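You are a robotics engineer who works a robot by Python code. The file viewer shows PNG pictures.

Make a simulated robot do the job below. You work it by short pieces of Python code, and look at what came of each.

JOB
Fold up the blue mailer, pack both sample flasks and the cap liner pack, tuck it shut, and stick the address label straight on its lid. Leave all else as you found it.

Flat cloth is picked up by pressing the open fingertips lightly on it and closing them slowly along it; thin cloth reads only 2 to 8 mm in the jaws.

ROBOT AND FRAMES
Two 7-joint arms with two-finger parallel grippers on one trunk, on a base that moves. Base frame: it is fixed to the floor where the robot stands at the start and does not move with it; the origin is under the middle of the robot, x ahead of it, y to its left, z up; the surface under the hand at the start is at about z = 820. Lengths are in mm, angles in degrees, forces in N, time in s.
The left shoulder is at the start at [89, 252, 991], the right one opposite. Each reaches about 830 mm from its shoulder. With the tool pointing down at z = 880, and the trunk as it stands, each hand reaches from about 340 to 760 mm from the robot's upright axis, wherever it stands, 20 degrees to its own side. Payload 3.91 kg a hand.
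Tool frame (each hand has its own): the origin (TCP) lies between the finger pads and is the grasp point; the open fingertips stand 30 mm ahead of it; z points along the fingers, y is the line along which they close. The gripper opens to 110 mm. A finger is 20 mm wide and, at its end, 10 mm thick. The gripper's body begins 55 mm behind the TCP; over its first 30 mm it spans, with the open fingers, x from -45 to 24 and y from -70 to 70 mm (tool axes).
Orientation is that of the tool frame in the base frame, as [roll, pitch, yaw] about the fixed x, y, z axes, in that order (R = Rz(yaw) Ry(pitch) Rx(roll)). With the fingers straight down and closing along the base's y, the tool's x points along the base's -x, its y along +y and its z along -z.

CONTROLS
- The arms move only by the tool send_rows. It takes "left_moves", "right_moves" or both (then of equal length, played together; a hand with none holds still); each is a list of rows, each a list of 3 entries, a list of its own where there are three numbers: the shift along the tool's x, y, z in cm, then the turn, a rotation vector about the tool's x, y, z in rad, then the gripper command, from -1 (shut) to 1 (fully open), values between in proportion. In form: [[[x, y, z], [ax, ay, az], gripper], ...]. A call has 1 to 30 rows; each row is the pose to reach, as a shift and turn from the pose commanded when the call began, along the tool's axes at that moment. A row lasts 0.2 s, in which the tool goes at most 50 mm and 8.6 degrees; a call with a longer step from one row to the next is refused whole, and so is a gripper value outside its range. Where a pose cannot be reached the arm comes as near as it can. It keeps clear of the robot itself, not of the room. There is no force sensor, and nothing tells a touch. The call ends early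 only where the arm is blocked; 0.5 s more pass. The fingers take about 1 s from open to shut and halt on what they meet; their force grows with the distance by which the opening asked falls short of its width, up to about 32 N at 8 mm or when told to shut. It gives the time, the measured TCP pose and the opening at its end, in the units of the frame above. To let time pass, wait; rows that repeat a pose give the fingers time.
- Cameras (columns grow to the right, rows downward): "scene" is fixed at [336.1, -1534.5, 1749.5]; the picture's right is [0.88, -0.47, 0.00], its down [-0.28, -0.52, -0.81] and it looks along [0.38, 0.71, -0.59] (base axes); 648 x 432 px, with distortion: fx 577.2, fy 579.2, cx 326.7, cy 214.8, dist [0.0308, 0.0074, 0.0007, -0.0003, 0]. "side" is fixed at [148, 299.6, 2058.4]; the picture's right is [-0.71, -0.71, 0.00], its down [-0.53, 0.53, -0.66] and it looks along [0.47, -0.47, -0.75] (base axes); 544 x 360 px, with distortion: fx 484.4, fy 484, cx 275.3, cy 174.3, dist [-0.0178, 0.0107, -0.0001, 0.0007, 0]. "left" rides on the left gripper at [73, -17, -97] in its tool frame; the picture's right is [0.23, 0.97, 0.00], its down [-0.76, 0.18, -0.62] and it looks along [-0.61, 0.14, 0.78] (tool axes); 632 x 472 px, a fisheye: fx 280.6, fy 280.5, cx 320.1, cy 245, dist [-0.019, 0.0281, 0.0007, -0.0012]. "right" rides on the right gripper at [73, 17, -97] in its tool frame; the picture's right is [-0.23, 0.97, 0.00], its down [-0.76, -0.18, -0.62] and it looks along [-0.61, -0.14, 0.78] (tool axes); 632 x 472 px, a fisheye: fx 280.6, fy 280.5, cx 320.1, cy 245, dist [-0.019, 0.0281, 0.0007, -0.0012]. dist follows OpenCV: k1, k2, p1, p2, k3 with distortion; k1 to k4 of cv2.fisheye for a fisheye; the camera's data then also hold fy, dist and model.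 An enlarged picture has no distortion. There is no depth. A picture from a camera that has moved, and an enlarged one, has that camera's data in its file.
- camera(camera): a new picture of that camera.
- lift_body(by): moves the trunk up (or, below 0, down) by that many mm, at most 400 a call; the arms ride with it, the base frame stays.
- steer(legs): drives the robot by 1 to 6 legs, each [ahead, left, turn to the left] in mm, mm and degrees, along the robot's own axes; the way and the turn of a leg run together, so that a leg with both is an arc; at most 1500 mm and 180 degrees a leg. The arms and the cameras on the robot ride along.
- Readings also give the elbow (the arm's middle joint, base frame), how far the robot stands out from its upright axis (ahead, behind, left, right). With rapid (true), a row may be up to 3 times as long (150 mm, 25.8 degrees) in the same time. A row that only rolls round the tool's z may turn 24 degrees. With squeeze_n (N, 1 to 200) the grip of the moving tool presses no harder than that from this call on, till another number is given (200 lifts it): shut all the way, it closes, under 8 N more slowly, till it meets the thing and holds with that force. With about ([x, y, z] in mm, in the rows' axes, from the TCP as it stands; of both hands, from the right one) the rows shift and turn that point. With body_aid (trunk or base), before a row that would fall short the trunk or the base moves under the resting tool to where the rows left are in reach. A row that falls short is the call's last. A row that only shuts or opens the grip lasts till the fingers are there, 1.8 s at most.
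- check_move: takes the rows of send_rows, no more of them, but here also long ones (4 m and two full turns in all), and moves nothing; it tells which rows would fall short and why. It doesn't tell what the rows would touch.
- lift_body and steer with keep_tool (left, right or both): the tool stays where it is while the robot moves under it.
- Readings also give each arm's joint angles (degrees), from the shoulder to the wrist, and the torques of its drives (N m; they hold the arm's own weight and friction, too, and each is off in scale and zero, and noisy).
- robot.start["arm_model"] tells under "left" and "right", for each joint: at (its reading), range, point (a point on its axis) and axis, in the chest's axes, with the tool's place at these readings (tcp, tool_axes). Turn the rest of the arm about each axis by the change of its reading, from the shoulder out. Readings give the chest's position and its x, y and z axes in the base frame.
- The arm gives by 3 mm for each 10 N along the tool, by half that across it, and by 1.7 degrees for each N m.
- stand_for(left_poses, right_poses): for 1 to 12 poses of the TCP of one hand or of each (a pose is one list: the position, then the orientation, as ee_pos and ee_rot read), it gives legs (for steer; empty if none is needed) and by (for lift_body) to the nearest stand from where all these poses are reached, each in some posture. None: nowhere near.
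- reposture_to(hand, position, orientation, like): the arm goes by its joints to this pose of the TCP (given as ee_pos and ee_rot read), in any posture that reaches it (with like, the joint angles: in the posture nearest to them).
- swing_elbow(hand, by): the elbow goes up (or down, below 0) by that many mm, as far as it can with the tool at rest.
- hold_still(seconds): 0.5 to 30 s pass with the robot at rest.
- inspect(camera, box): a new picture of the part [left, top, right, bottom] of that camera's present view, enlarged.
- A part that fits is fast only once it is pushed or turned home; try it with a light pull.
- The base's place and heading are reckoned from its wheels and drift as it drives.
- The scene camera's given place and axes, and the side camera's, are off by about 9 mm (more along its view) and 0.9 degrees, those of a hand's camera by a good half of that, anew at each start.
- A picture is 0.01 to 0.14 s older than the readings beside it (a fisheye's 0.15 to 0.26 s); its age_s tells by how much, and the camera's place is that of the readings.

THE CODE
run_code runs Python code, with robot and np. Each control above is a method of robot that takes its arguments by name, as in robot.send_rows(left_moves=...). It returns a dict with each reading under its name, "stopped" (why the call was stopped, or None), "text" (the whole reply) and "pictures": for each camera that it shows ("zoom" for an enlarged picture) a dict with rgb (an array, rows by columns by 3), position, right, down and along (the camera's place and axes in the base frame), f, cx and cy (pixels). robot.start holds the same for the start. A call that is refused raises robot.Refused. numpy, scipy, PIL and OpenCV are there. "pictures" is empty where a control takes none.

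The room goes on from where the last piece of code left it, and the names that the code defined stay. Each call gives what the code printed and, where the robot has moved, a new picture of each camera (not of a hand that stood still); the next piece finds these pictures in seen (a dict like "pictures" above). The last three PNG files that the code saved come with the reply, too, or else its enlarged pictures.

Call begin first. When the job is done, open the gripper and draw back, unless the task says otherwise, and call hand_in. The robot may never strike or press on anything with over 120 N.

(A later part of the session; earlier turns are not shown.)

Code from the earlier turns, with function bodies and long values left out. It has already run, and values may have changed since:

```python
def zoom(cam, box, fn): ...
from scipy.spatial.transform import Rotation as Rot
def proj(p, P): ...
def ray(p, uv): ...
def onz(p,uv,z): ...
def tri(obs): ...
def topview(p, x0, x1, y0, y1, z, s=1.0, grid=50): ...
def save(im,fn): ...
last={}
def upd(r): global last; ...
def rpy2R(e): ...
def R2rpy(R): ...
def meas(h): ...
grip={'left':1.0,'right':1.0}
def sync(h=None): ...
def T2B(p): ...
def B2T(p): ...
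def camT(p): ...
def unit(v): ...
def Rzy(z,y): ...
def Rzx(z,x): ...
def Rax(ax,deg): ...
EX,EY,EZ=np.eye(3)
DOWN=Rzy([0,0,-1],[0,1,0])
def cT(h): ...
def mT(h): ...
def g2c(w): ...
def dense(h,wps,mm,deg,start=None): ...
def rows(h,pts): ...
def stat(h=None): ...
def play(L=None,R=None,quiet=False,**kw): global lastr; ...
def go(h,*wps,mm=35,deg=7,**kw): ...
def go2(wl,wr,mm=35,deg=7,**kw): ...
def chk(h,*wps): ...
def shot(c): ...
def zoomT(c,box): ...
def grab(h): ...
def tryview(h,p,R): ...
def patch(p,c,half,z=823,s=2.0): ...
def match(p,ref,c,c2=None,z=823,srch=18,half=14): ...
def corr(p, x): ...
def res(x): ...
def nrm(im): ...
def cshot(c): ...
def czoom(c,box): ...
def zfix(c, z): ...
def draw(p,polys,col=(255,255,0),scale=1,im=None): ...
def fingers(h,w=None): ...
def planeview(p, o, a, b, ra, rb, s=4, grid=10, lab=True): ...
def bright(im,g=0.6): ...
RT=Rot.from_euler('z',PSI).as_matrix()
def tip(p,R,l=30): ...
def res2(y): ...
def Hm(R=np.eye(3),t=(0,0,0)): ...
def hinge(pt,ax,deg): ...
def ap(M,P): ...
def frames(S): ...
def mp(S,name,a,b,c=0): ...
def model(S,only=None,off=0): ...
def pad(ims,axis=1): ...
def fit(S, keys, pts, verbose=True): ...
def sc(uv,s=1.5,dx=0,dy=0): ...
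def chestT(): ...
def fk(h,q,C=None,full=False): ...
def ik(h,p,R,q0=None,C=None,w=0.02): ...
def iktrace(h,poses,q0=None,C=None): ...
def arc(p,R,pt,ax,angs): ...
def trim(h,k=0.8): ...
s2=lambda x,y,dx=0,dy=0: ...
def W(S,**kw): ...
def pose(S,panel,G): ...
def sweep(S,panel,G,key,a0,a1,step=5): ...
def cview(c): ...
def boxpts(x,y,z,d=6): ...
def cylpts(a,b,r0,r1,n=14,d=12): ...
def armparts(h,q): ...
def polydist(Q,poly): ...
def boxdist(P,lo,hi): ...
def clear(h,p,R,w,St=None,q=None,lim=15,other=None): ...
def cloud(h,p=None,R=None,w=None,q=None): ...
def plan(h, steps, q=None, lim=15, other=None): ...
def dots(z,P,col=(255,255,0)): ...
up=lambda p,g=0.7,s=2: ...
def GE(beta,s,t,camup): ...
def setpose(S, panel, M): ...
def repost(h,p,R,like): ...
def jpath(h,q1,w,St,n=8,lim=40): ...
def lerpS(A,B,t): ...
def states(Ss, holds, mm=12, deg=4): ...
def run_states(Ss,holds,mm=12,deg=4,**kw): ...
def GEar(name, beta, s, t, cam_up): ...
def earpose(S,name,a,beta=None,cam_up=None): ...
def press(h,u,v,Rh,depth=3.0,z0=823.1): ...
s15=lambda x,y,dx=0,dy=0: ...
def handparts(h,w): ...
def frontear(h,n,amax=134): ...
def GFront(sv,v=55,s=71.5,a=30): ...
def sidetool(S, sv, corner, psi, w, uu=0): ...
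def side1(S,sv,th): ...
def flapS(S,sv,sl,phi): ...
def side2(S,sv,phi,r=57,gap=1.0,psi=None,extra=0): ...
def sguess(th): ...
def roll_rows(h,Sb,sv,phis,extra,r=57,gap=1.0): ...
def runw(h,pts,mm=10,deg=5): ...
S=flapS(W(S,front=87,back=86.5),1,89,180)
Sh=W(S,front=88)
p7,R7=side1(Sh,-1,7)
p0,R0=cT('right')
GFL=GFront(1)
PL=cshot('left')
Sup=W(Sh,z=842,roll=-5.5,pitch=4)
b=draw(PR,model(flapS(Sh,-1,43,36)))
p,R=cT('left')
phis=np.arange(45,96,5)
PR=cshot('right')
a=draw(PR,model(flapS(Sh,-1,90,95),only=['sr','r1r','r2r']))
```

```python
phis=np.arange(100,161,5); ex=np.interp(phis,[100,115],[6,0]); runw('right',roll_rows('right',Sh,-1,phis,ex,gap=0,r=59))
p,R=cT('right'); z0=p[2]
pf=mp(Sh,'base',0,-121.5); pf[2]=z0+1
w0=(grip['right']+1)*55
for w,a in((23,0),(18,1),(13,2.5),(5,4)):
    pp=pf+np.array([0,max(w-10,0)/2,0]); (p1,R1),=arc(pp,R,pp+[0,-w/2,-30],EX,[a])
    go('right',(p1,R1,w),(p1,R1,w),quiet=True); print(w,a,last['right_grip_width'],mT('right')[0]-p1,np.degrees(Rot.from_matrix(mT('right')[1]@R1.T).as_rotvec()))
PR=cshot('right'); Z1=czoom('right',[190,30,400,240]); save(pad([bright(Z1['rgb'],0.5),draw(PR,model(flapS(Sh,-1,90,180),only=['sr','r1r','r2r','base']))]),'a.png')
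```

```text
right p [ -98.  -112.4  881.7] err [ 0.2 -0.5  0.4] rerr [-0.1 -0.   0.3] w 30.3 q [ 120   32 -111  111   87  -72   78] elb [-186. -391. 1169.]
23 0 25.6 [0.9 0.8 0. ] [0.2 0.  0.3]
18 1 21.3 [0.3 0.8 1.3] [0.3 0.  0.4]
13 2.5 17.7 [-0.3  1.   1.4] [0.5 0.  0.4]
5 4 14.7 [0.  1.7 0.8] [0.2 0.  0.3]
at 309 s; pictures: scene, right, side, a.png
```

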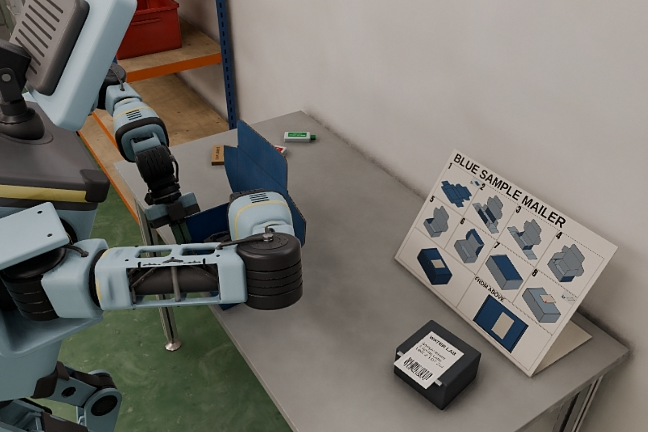

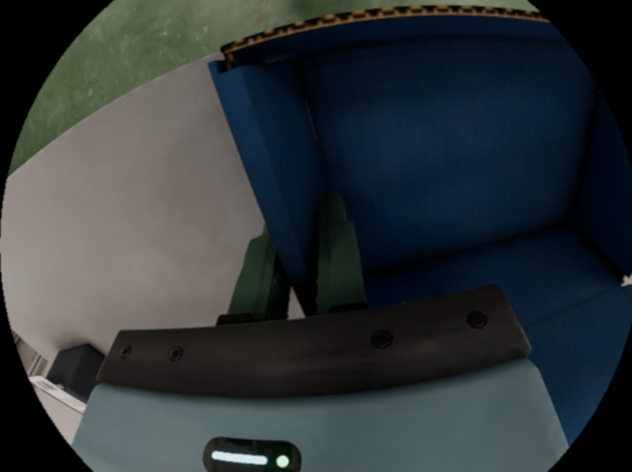

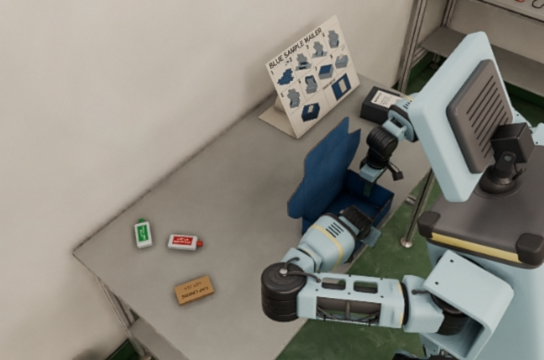

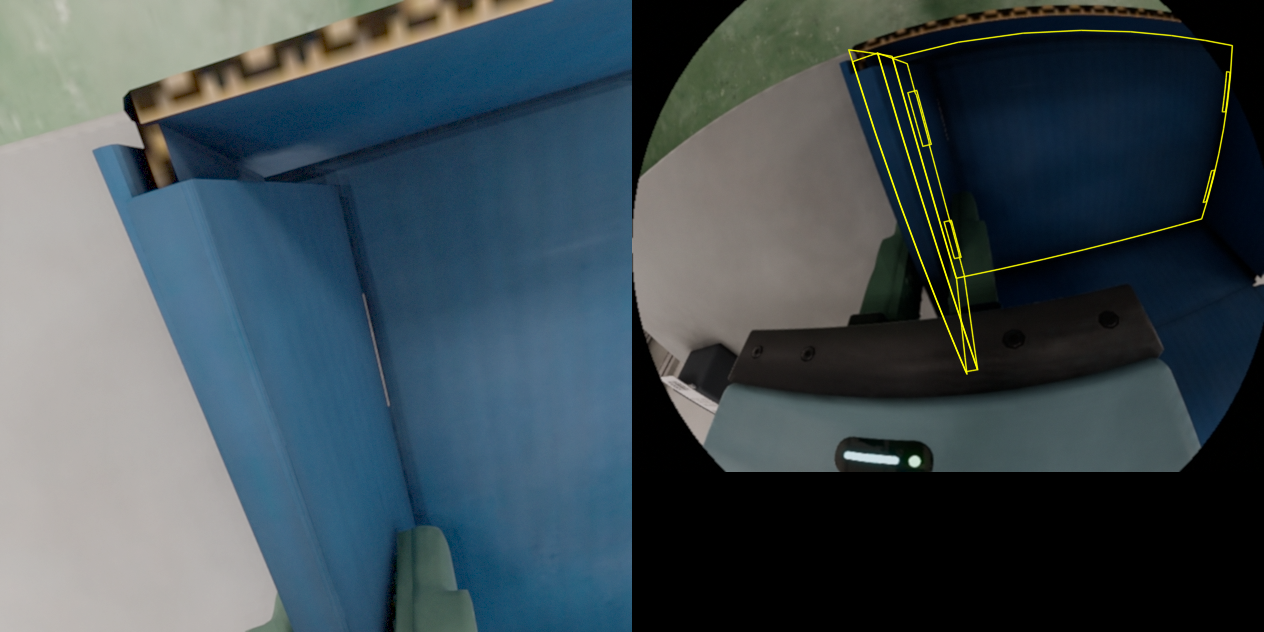

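```python
pp=pf+np.array([0,1.5,1.0])
for a in(6,7.5,4,2,0,-1.5,0):
    (p1,R1),=arc(pp,R,pp+[0,-5,-30],EX,[a])
    go('right',(p1,R1,0),(p1,R1,0),quiet=True); print(a,last['right_grip_width'],mT('right')[0]-p1,np.degrees(Rot.from_matrix(mT('right')[1]@R1.T).as_rotvec()))
PR=cshot('right'); Z1=czoom('right',[190,30,400,240]); save(pad([bright(Z1['rgb'],0.5),draw(PR,model(flapS(Sh,-1,90,180),only=['sr','r1r','r2r','base']))]),'a.png')
```

```text
6 13.1 [ 0.1 -0.7 -0. ] [-1.   0.   0.2]
7.5 13.0 [ 0.1 -0.2 -0.1] [-2.1  0.   0.1]
4 11.3 [-0.6 -0.7  0.9] [-0.5  0.   0.2]
2 9.5 [-0.6 -1.2  1. ] [-0.9  0.   0.4]
0 8.8 [ 0.6 -1.2  0.8] [-0.2 -0.2  0.3]
-1.5 8.8 [ 1.  -0.9 -0.3] [ 1.  -0.1  0.5]
0 8.8 [ 0.9 -0.1 -0.5] [-0.4 -0.   0.4]
at 313 s; pictures: scene, right, side, a.png
```

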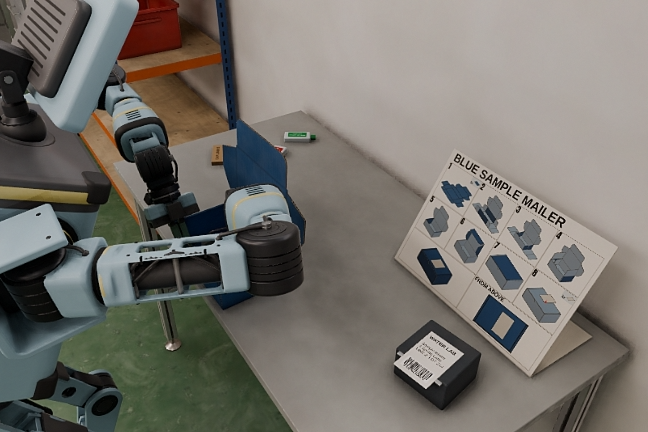

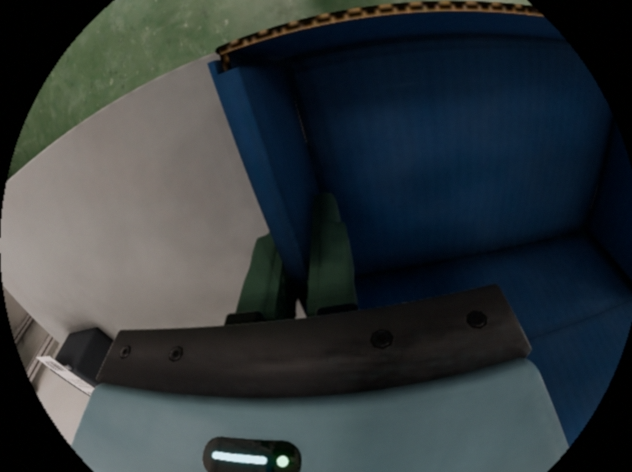

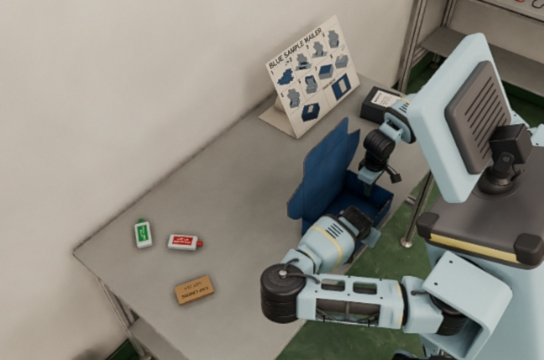

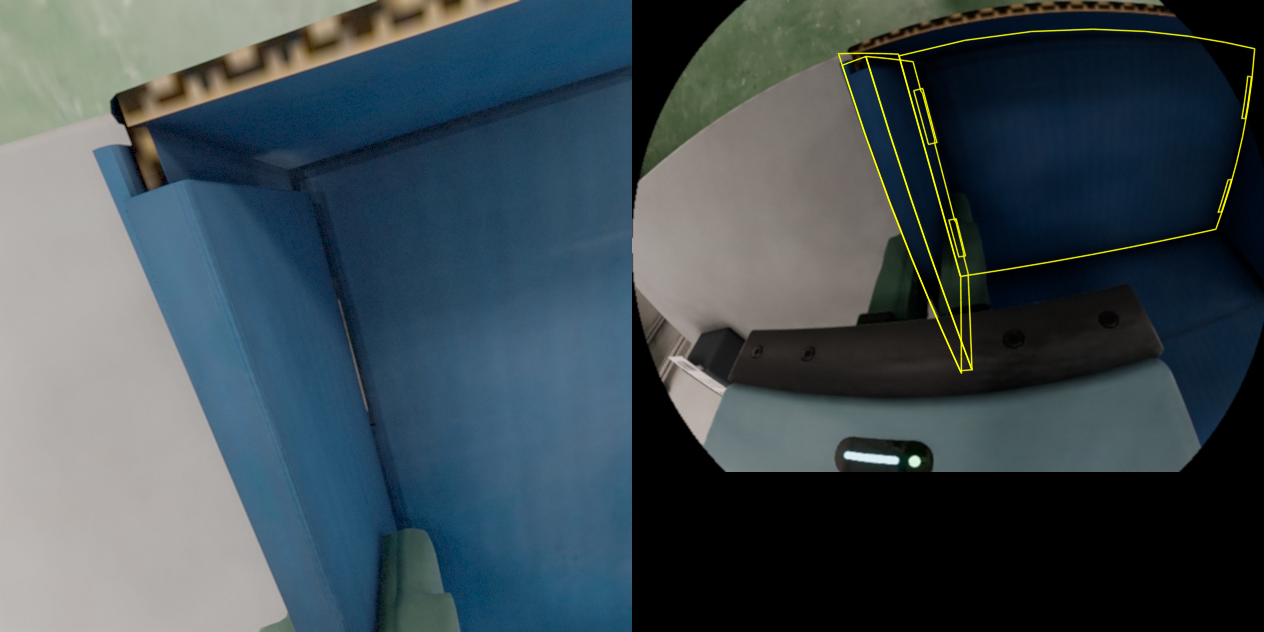

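```python
p,R=cT('right'); go('right',(p+[0,0,-4],R),mm=2); go('right',(p+[0,0,-0.5],R),mm=2,quiet=True)
go('right',(None,None,16),(None,None,16),(None,None,24),quiet=True); robot.hold_still(seconds=1)
go('right',(p+[0,0,70],R),quiet=True); go('right',(None,None,0),quiet=True)
go('right',([-98,-115,945],DOWN),quiet=True); trim('right'); go('right',([-98,-115,933],DOWN),mm=3); print('ridge top',mT('right')[0][2]-30)
go('right',([-98,-115,985],DOWN),([-150,-200,1000],Rax(EX,38)@Rax(EZ,90)@DOWN,110),quiet=True)
S=flapS(W(S,u=-97.5),-1,89,180)
go('left',(None,None,40),quiet=True); p,R=cT('left'); go('left',(p-R[:,2]*80,R),(p-R[:,2]*80+[50,40,10],Rax(EX,-5)@R,110))
PL=cshot('left'); uv=proj(PL,mp(S,'base',0,-120,20)); PR=cshot('right'); uv2=proj(PR,mp(S,'base',0,120,20))
Z1=czoom('left',[uv[0]-70,uv[1]-70,uv[0]+70,uv[1]+70]); Z2=czoom('right',[uv2[0]-65,uv2[1]-65,uv2[0]+65,uv2[1]+65])
save(pad([bright(Z1['rgb'],0.7),bright(Z2['rgb'],0.7)]),'a.png'); save(pad([draw(PL,model(S)),draw(PR,model(S))]),'b.png')
```

```text
right p [ -97.2 -120.   882.8] err [ 0.9 -0.1  3.5] rerr [-0.3 -0.1  0.4] w 8.7 q [ 122   33 -112  112   88  -71   77] elb [-190. -395. 1173.]
right p [ -97.9 -116.3  935.1] err [ 0.1 -1.3  2.1] rerr [ 0.2 -0.  -0. ] w 0.1 q [ 127   34 -108  113   94  -76   77] elb [-193. -401. 1201.]
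ridge top 905.1000000000003
left p [-136.   135.5  971.5] err [1.6 1.1 0.8] rerr [-0.3  0.2  0.2] w 109.9 q [ 120   56 -100  128   99  -49  -22] elb [-265.  522. 1163.]
at 326 s; pictures: scene, right, left, side, a.png, b.png
```

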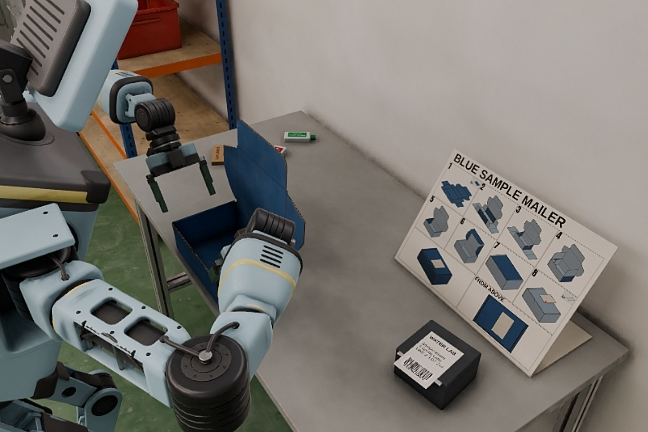

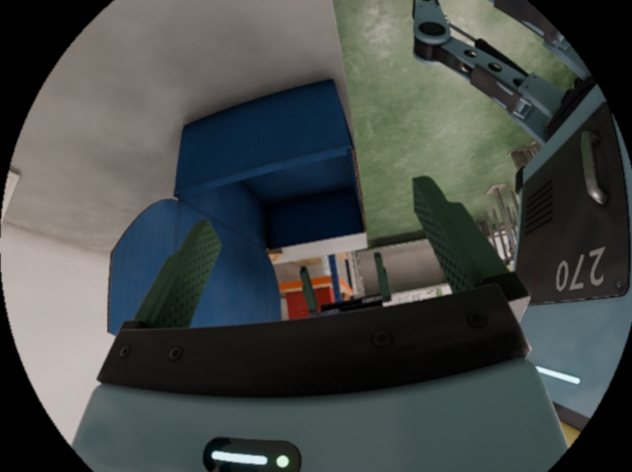

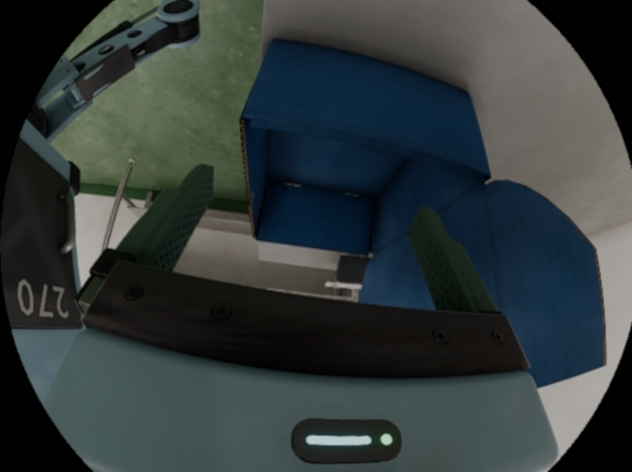

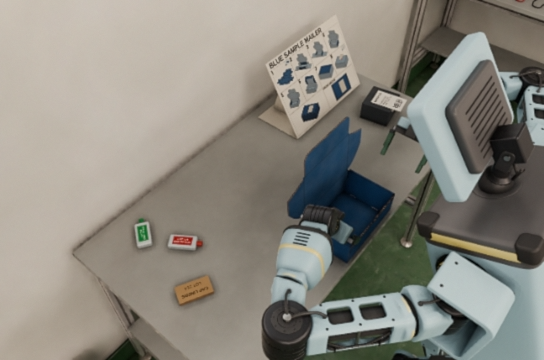

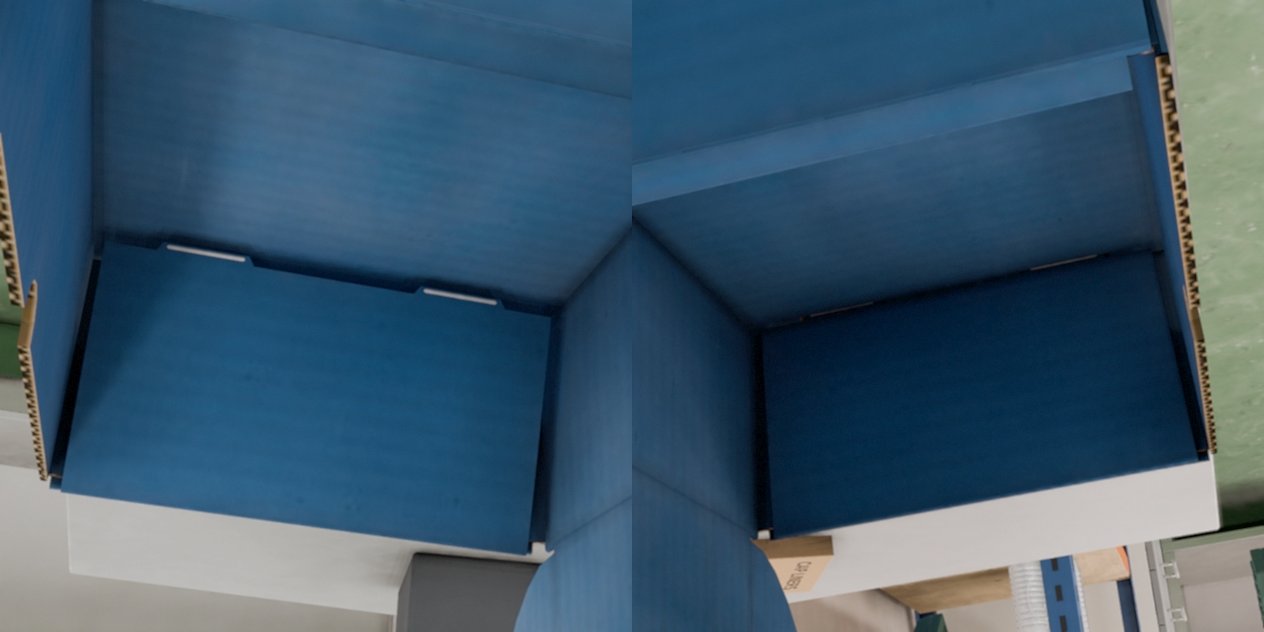

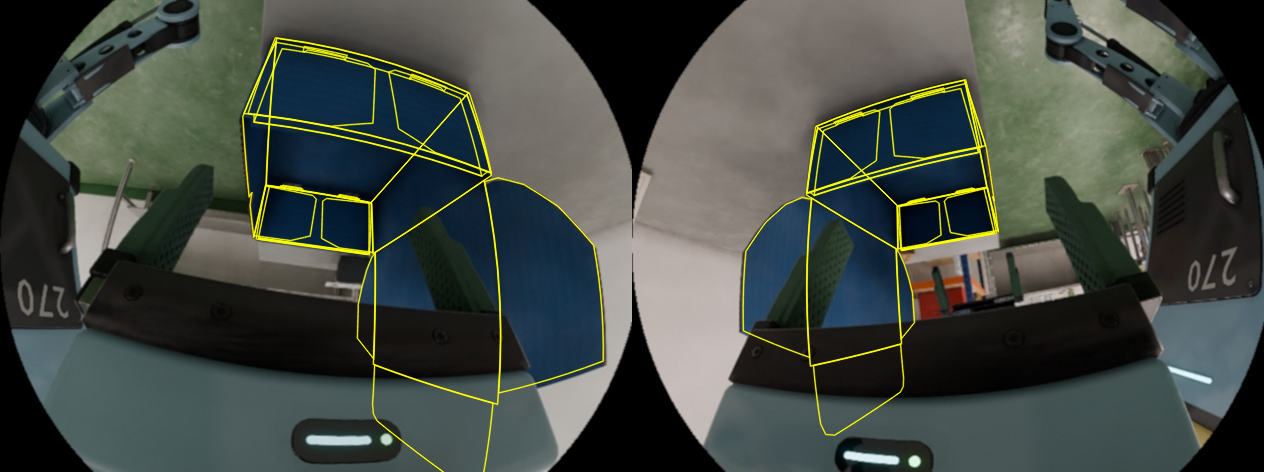

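```python
Mi=np.linalg.inv(frames(S)['base'])
for uv in[(168,246),(244,259),(425,291),(495,302)]: print('right',ap(Mi,onz(Z1,uv,824.5)))
for uv in[(1031-632,269),(1096-632,255),(811-632,316),(872-632,303)]: print('left',ap(Mi,onz(Z2,uv,823)))
uv=proj(PL,mp(S,'base',-43,-120,2)); Za=czoom('left',[uv[0]-22,uv[1]-22,uv[0]+22,uv[1]+22])
uv=proj(PR,mp(S,'base',-43,120,2)); Zb=czoom('right',[uv[0]-22,uv[1]-22,uv[0]+22,uv[1]+22])
save(pad([bright(Za['rgb'],0.7),bright(Zb['rgb'],0.7)]),'a.png')
```

```text
right [ -56.2 -106.5    3. ]
right [ -30.6 -106.4    3. ]
right [  32.7 -106.8    3. ]
right [  57.8 -105.9    3. ]
left [-32.3 118.6   1.5]
left [-57.  118.3   1.5]
left [ 54.6 119.4   1.5]
left [ 30.  119.2   1.5]
at 326 s; pictures: a.png
```

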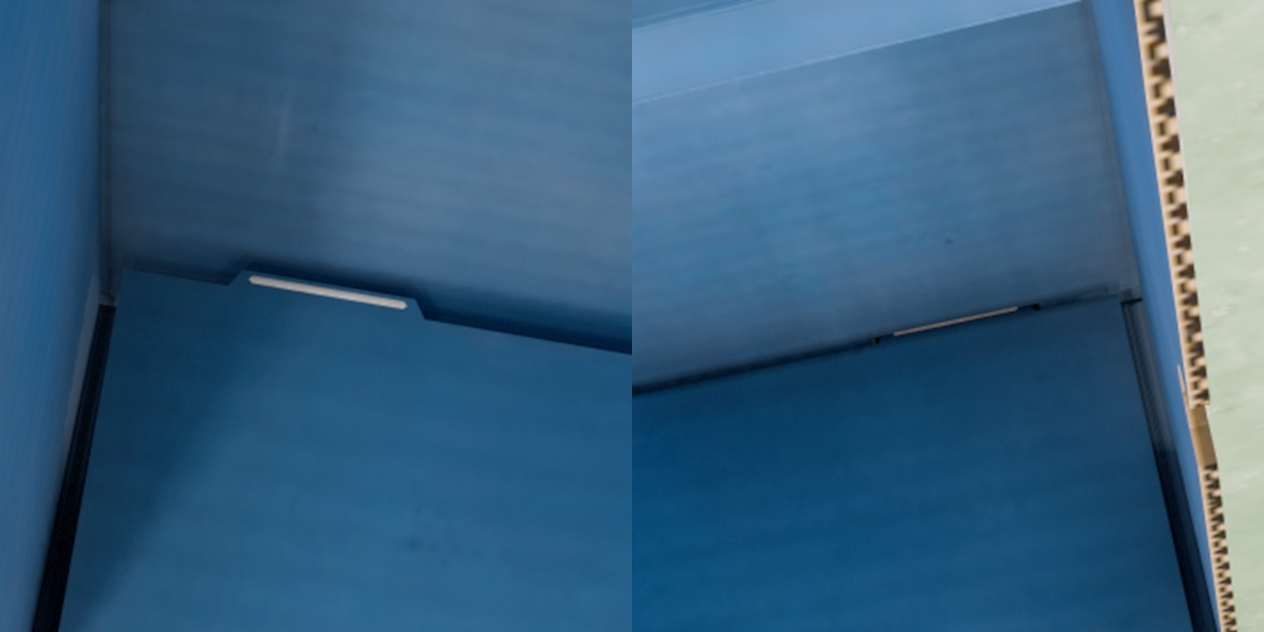

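```python
def tabs(cam='left',sv=-1,half=60):
    P=cshot(cam); uv=proj(P,mp(S,'base',0,sv*118,25)); z=czoom(cam,[uv[0]-half,uv[1]-half,uv[0]+half,uv[1]+half]); return bright(z['rgb'],0.75)
go('left',([-140,190,985],Rax(EX,-38)@Rax(EZ,-90)@DOWN,110),quiet=True)
pf=mp(S,'base',0,-121.5); pf[2]=876
go('right',([-110,-125,985],DOWN,36),(pf+[0,5,85],DOWN),quiet=True); trim('right'); go('right',(pf+[0,5,0],DOWN),mm=15)
ims=[tabs()]
for w,a in((23,-2),(18,-1),(13,1),(5,3),(0,3),(0,1),(0,0)):
    pp=pf+np.array([0,max(w-10,0)/2,0]); (p1,R1),=arc(pp,DOWN,pp+[0,-w/2,-30],EX,[a])
    go('right',(p1,R1,w),(p1,R1,w),quiet=True); print(w,a,last['right_grip_width'],mT('right')[0]-p1,np.degrees(Rot.from_matrix(mT('right')[1]@R1.T).as_rotvec()))
ims.append(tabs()); save(pad(ims),'a.png')
```

```text
right p [ -97.3 -116.5  874.8] err [-0.6 -0.1 -1.2] rerr [ 0.1  0.2 -0.1] w 36.4 q [ 120   33 -111  111   87  -71   78] elb [-186. -395. 1165.]
23 -2 23.4 [ 0.4  0.1 -0.6] [ 0.1  0.1 -0.1]
18 -1 18.6 [-1.1 -0.4 -1. ] [ 0.2 -0.2 -0.1]
13 1 13.1 [ 0.4 -0.3 -0.7] [-0.  -0.2 -0. ]
5 3 8.8 [-0.3  0.9 -0.6] [-0.1  0.  -0.1]
0 3 8.8 [-0.4  0.9 -0.6] [-0.2 -0.1 -0.1]
0 1 8.8 [-0.6 -0.3 -1.1] [-0.1 -0.1  0.1]
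0 0 8.8 [ 0.   1.3 -0.6] [ 0.1  0.1 -0.1]
at 337 s; pictures: scene, right, left, side, a.png
```

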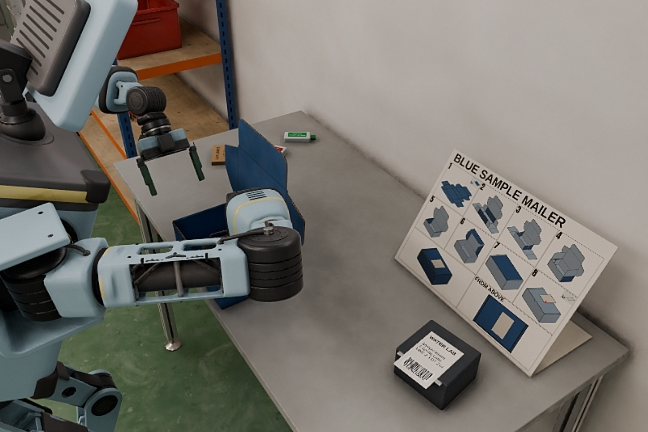

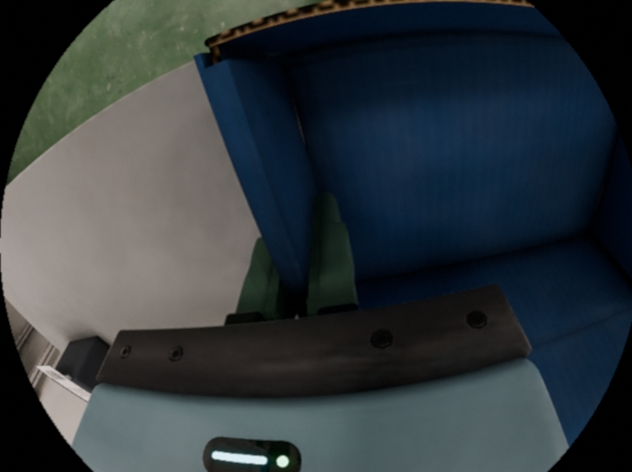

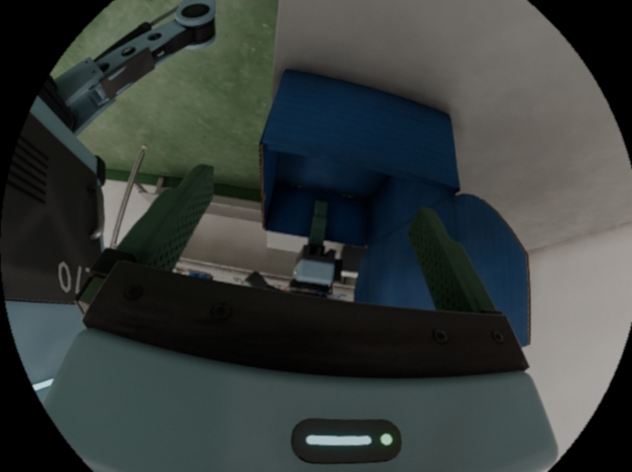

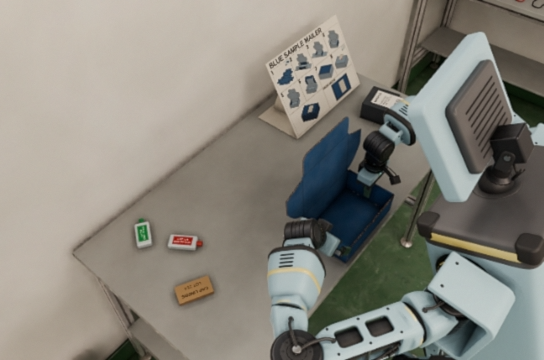

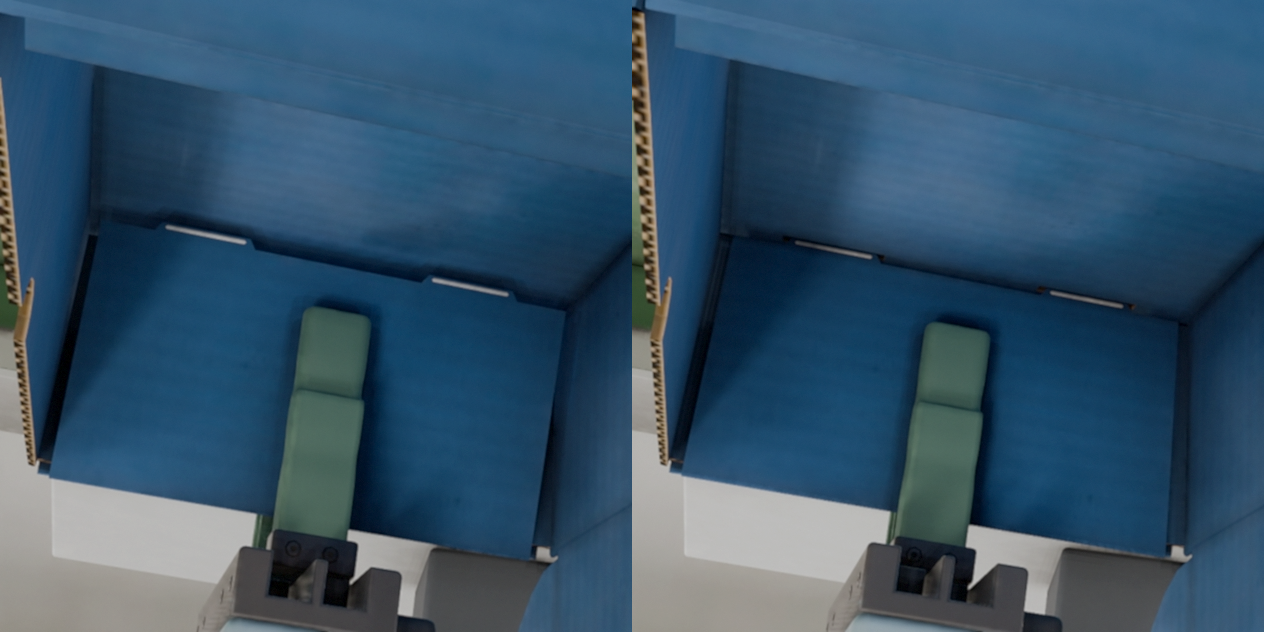

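```python
p,R=cT('right')
go('right',(None,None,5.5),(None,None,5.5))
go('right',(p+[0,0,-12],R),mm=2)
ims=[tabs(half=45)]
p2,_=mT('right'); go('right',([p[0],p[1],p2[2]-1.5],R),mm=2)
go('right',(None,None,9),(None,None,9),(None,None,12.5),(None,None,12.5),(None,None,16),(None,None,16),(None,None,22),(None,None,30)); robot.hold_still(seconds=2)
ims.append(tabs(half=45)); save(pad(ims),'a.png')
```

```text
right p [ -96.6 -120.1  875.5] err [ 0.   1.3 -0.5] rerr [ 0.1  0.2 -0.1] w 8.8 q [ 120   34 -111  112   87  -72   77] elb [-186. -400. 1164.]
right p [ -97.2 -120.8  871.5] err [-0.6  0.6  7.5] rerr [ 0.2 -0.6 -0. ] w 9.3 q [ 120   33 -112  112   86  -70   78] elb [-190. -396. 1169.]
right p [ -97.2 -121.   871.5] err [-0.6  0.4  1.5] rerr [-0.  -0.4 -0. ] w 9.1 q [ 120   33 -112  112   86  -70   78] elb [-189. -398. 1163.]
right p [ -96.6 -120.5  869.7] err [ 0.1  0.9 -0.3] rerr [ 0.2 -0.3  0.3] w 30.1 q [ 120   33 -112  112   86  -70   78] elb [-190. -396. 1164.]
at 345 s; pictures: scene, right, side, a.png
```

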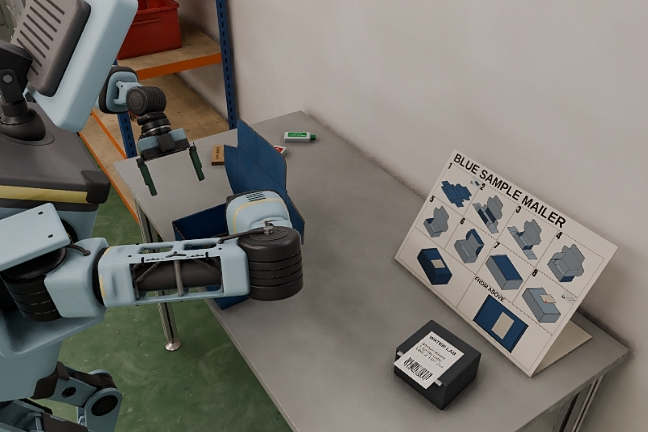

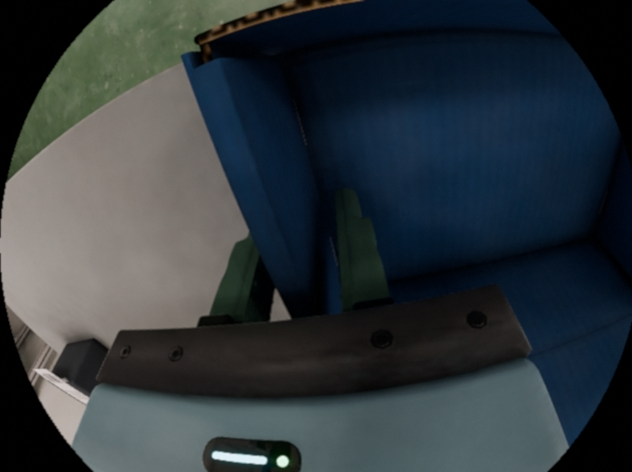

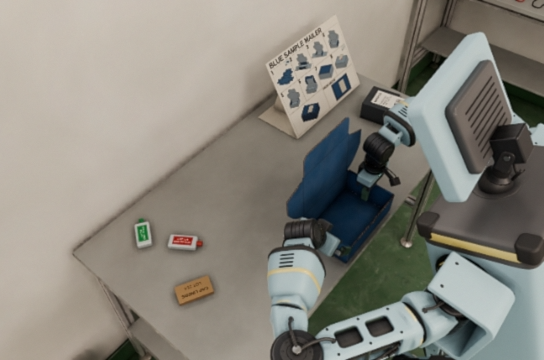

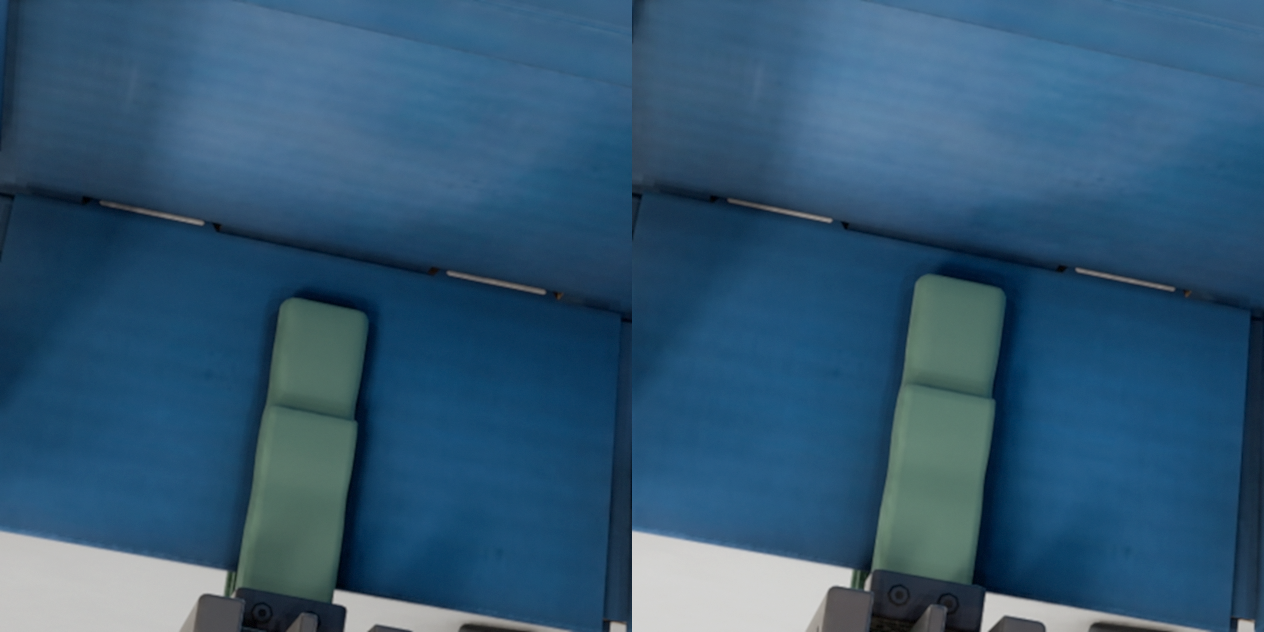

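```python
p,R=cT('right'); go('right',(p+[0,0,80],R),quiet=True); go('right',(None,None,0),quiet=True)
go('right',([-97,-112,945],DOWN),quiet=True); trim('right'); go('right',([-97,-112,930.5],DOWN),mm=3); print('ridge top',mT('right')[0][2]-30)
go('right',([-97,-112,985],DOWN),([-140,-190,985],Rax(EX,38)@Rax(EZ,90)@DOWN,110),quiet=True)
save(pad([tabs('left',-1,42),tabs('right',1,42)]),'a.png')
```

```text
right p [ -97.7 -110.6  935.4] err [-0.7  1.4  4.9] rerr [-0.2  0.1 -0.4] w 0.0 q [ 127   33 -107  113   95  -76   78] elb [-189. -395. 1196.]
ridge top 905.4000000000002
at 352 s; pictures: scene, right, side, a.png
```

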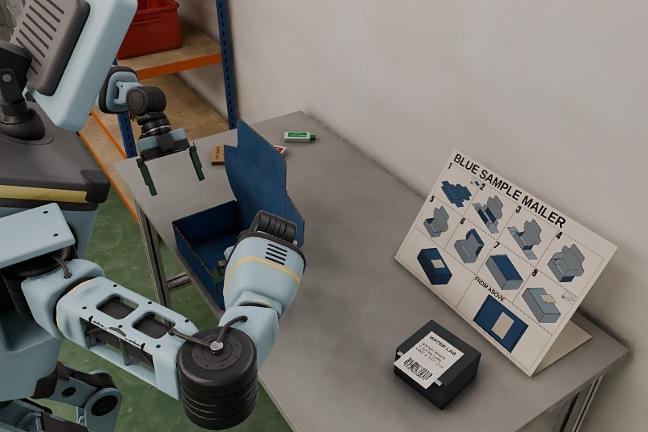

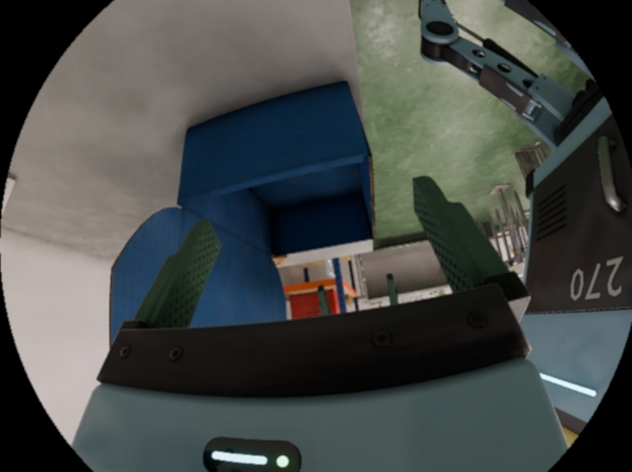

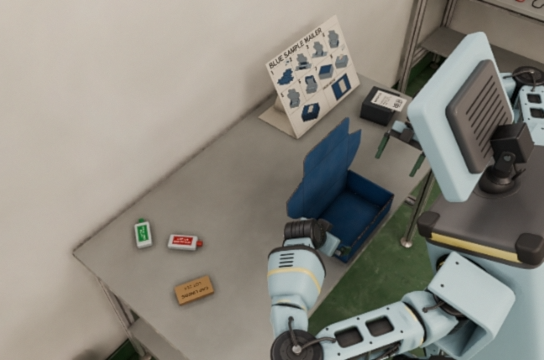

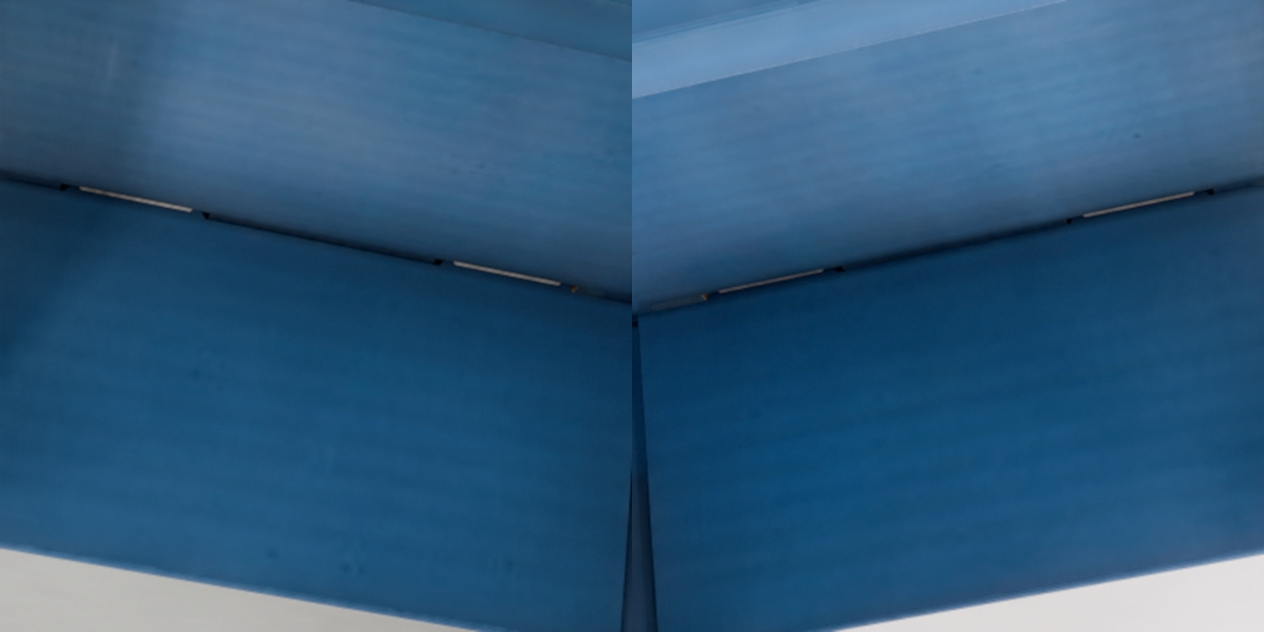

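```python
v1=([0,420,1000],Rax(EZ,10)@Rax(EY,-30)@DOWN,110)
chk('left',v1); go('left',([-120,330,1020],Rax(EY,-15)@DOWN),v1)
PL=cshot('left'); ZG1=czoom('scene',[200,115,325,180]); ZG2=czoom('side',[115,205,235,315])
uv=proj(PL,[250,450,830]); ZG3=czoom('left',[uv[0]-110,uv[1]-130,uv[0]+110,uv[1]+90])
save(pad([topview(ZG3,30,430,330,580,845,2.4),topview(ZG2,30,430,330,580,845,2.4),topview(ZG1,30,430,330,580,845,2.4)]),'a.png')
```

```text
left every row is in reach
left p [   1.8  420.2 1000.2] err [1.8 0.2 0.2] rerr [ 0.1 -0.1 -0.2] w 109.9 q [122  73 -96 112  68 -71  54] elb [-346.  579. 1166.]
at 357 s; pictures: scene, left, side, a.png
```

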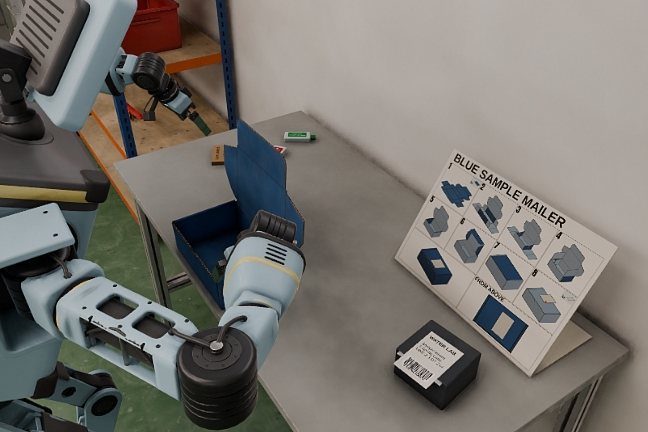

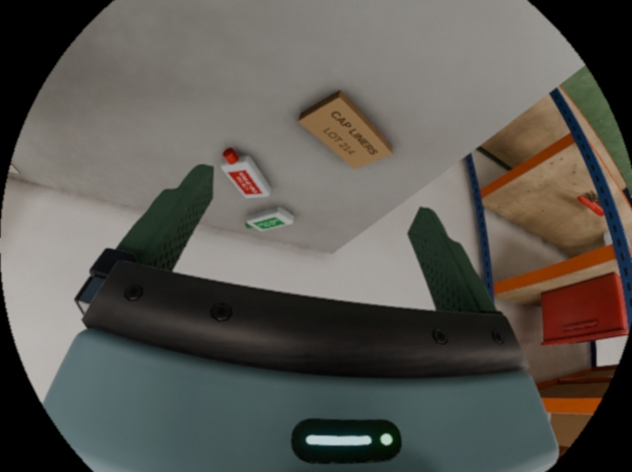

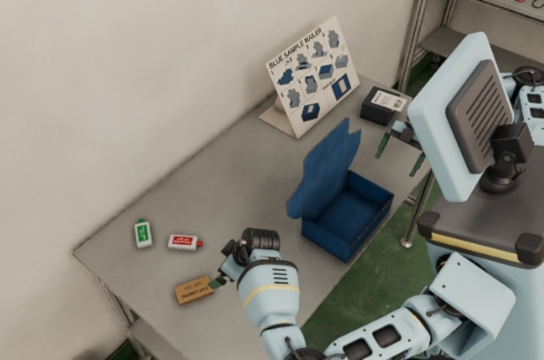

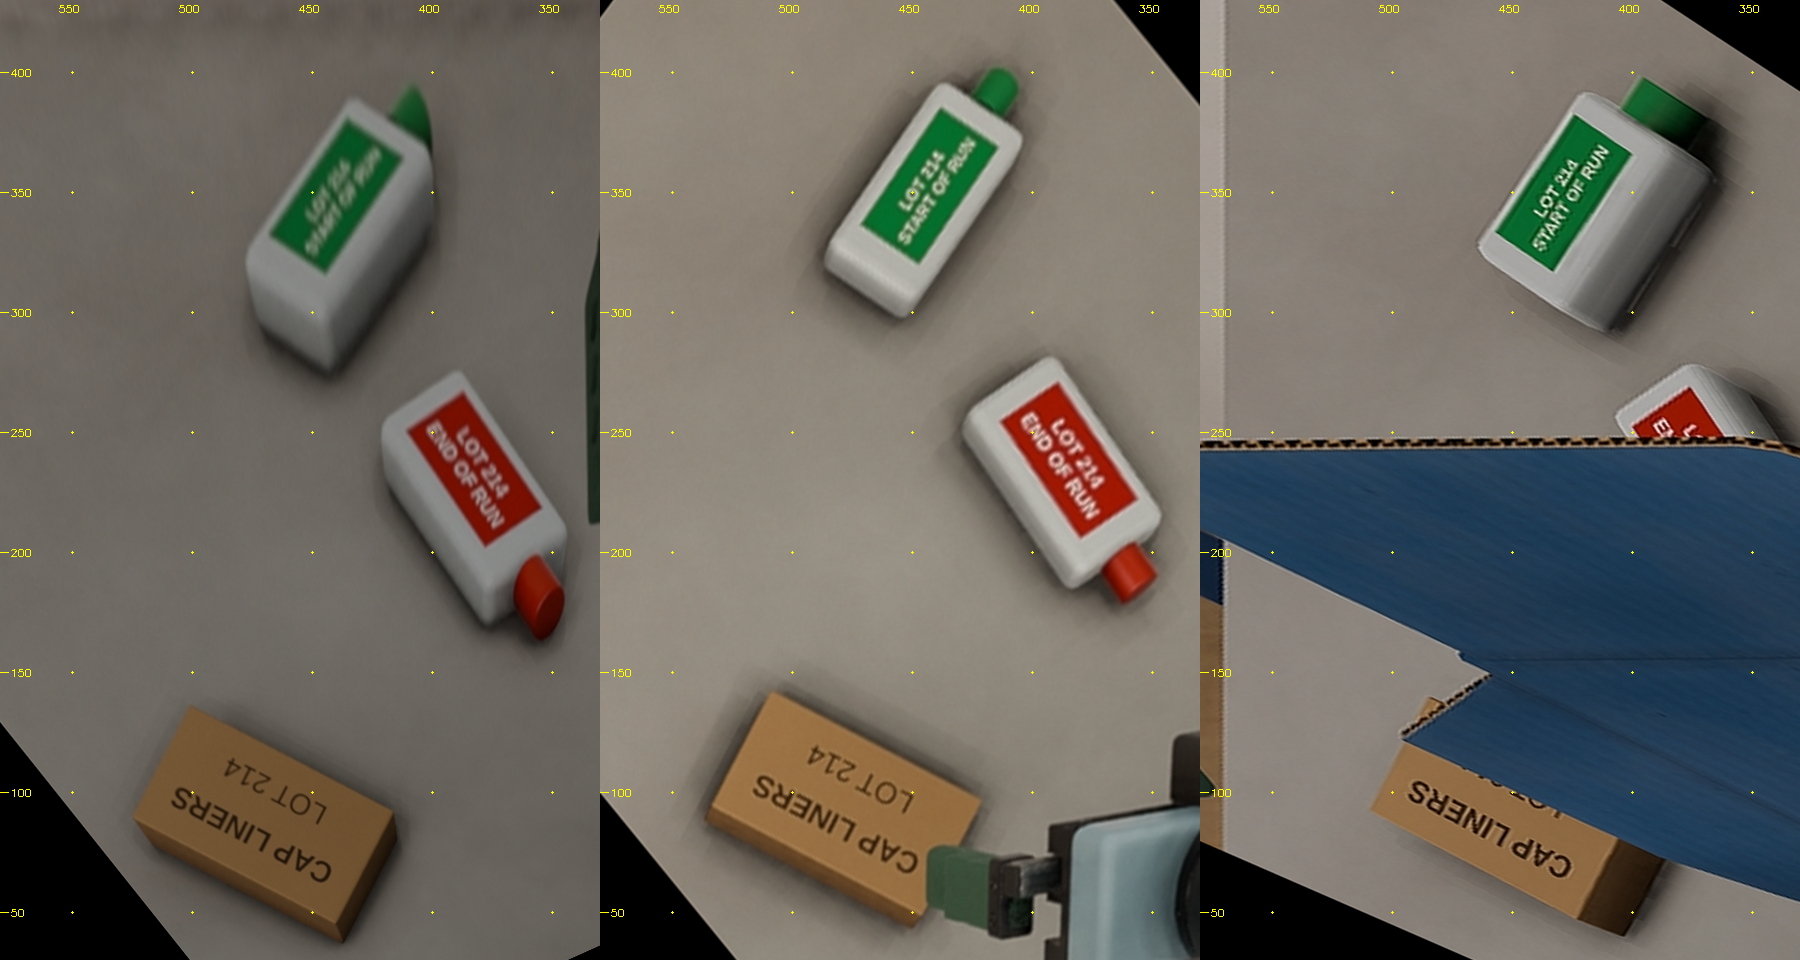

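```python
def tv(p,px,py,dx=0,x1=430,y1=580,s=2.4,z=845): return (p,proj(p,[x1-py/s,y1-(px-dx)/s,z]))
def tri3(a,b=None,c=None):
    o=[tv(ZG3,*a)]
    if b: o.append(tv(ZG2,*b,600))
    if c: o.append(tv(ZG1,*c,1200))
    X,e=tri(o); print(X,e); return X
print('green'); g=[tri3((349,116),(941,108),(1576,114)),tri3((404,157),(999,148),(1632,154)),tri3((326,275),(919,265),(1552,271)),tri3((269,234),(861,225),(1495,234))]
print('red'); rd=[tri3((462,391),(1058,382),(1690,387)),tri3((406,430),(1001,421),(1634,426)),tri3((486,547),(1082,538)),tri3((542,508),(1138,497))]
print('pack'); pk=[tri3((191,706),(774,691)),tri3((393,811),(982,799)),tri3((336,924),(921,915),(1577,919)),tri3((133,817),(712,806),(1371,809))]
for n,o in(('g',g),('r',rd),('p',pk)): print(n,np.mean(o,0))
def stand(h,poses):
    r=robot.stand_for(**{h+'_poses':[[float(a) for a in T2B(p)]+[float(a) for a in R2rpy(RT@R)] for p,R in poses]}); print(r['text'])
def grasp_R(yaw,tilt): return Rax(EZ,yaw)@Rax(EY,-tilt)@DOWN
for t in(0,20,35): stand('left',[([353,443,845],grasp_R(-34,t))])
for t in(0,20,35): stand('left',[([235,383,845],grasp_R(34,t))])
stand('left',[([90,468,845],grasp_R(62,0))])
```

```text
green
[389.9 435.3 839.3] [2.1, 0.8, 1.7]
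[372.9 411.5 839.4] [1.9, 0.5, 1.6]
[323.8 445.  839.2] [1.6, 0.3, 1.4]
[339.9 469.2 839.5] [1.9, 0.3, 1.9]
red
[275.  386.9 839. ] [1.5, 0.4, 1.2]
[258.8 410.8 838.8] [1.5, 0.4, 1.2]
[208.3 377.4 840.8] [0.1, 0.1]
[225.9 353.6 840. ] [0.2, 0.2]
pack
[146.4 505.2 836.3] [0.3, 0.3]
[101.6 417.6 835.3] [0.2, 0.2]
[ 54.3 442.6 832.6] [0.7, 0.5, 0.3]
[100.6 530.8 832.8] [1.6, 0.9, 1.2]
g [356.6 440.2 839.3]
r [242.  382.2 839.7]
p [100.7 474.1 834.2]
legs: [[225.0, 150.0, 0.0], [0.0, 0.0, -30.0]]
by: 0.0
legs: [[225.0, 150.0, 0.0], [0.0, 0.0, -15.0]]
by: 0.0
legs: [[225.0, 150.0, 0.0]]
by: -100.0
legs: [[225.0, 0.0, 0.0]]
by: 0.0
legs: [[150.0, 0.0, 0.0]]
by: -100.0
legs: [[150.0, 0.0, 0.0]]
by: 0.0
legs: [[75.0, 0.0, 0.0]]
by: -100.0
at 357 s; pictures: scene, side
```

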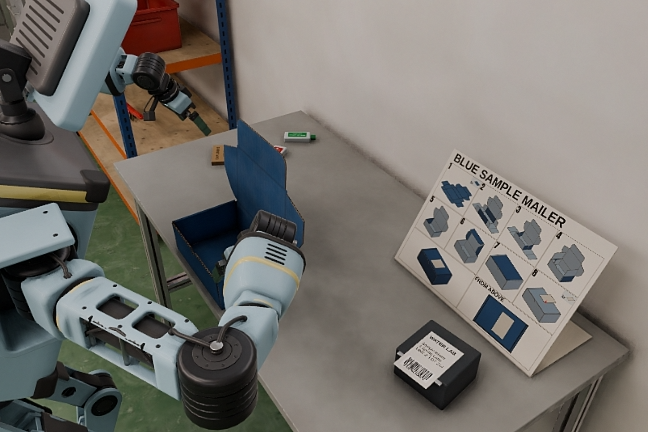

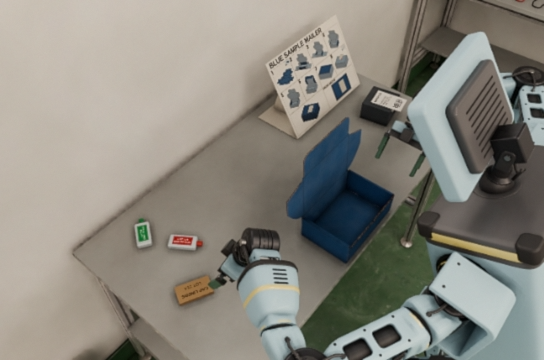

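```python
go('left',([-120,330,1020],Rax(EY,-15)@DOWN),([-190,230,985],Rax(EZ,-20)@Rax(EX,-38)@Rax(EZ,-90)@DOWN,110),quiet=True)
go('right',([-190,-200,985],Rax(EZ,20)@Rax(EX,38)@Rax(EZ,90)@DOWN,110),quiet=True)
PL=cshot('left'); PR=cshot('right')
save(pad([up(PL,0.7,1.5),up(PR,0.7,1.5)]),'a.png'); print(chestT()[:3,3], B2T([*last['robot x, y, heading'][:2],0]))
```

```text
[-496.9   17.4 1161. ] [-538.2   18.4    0. ]
at 363 s; pictures: scene, right, left, side, a.png
```

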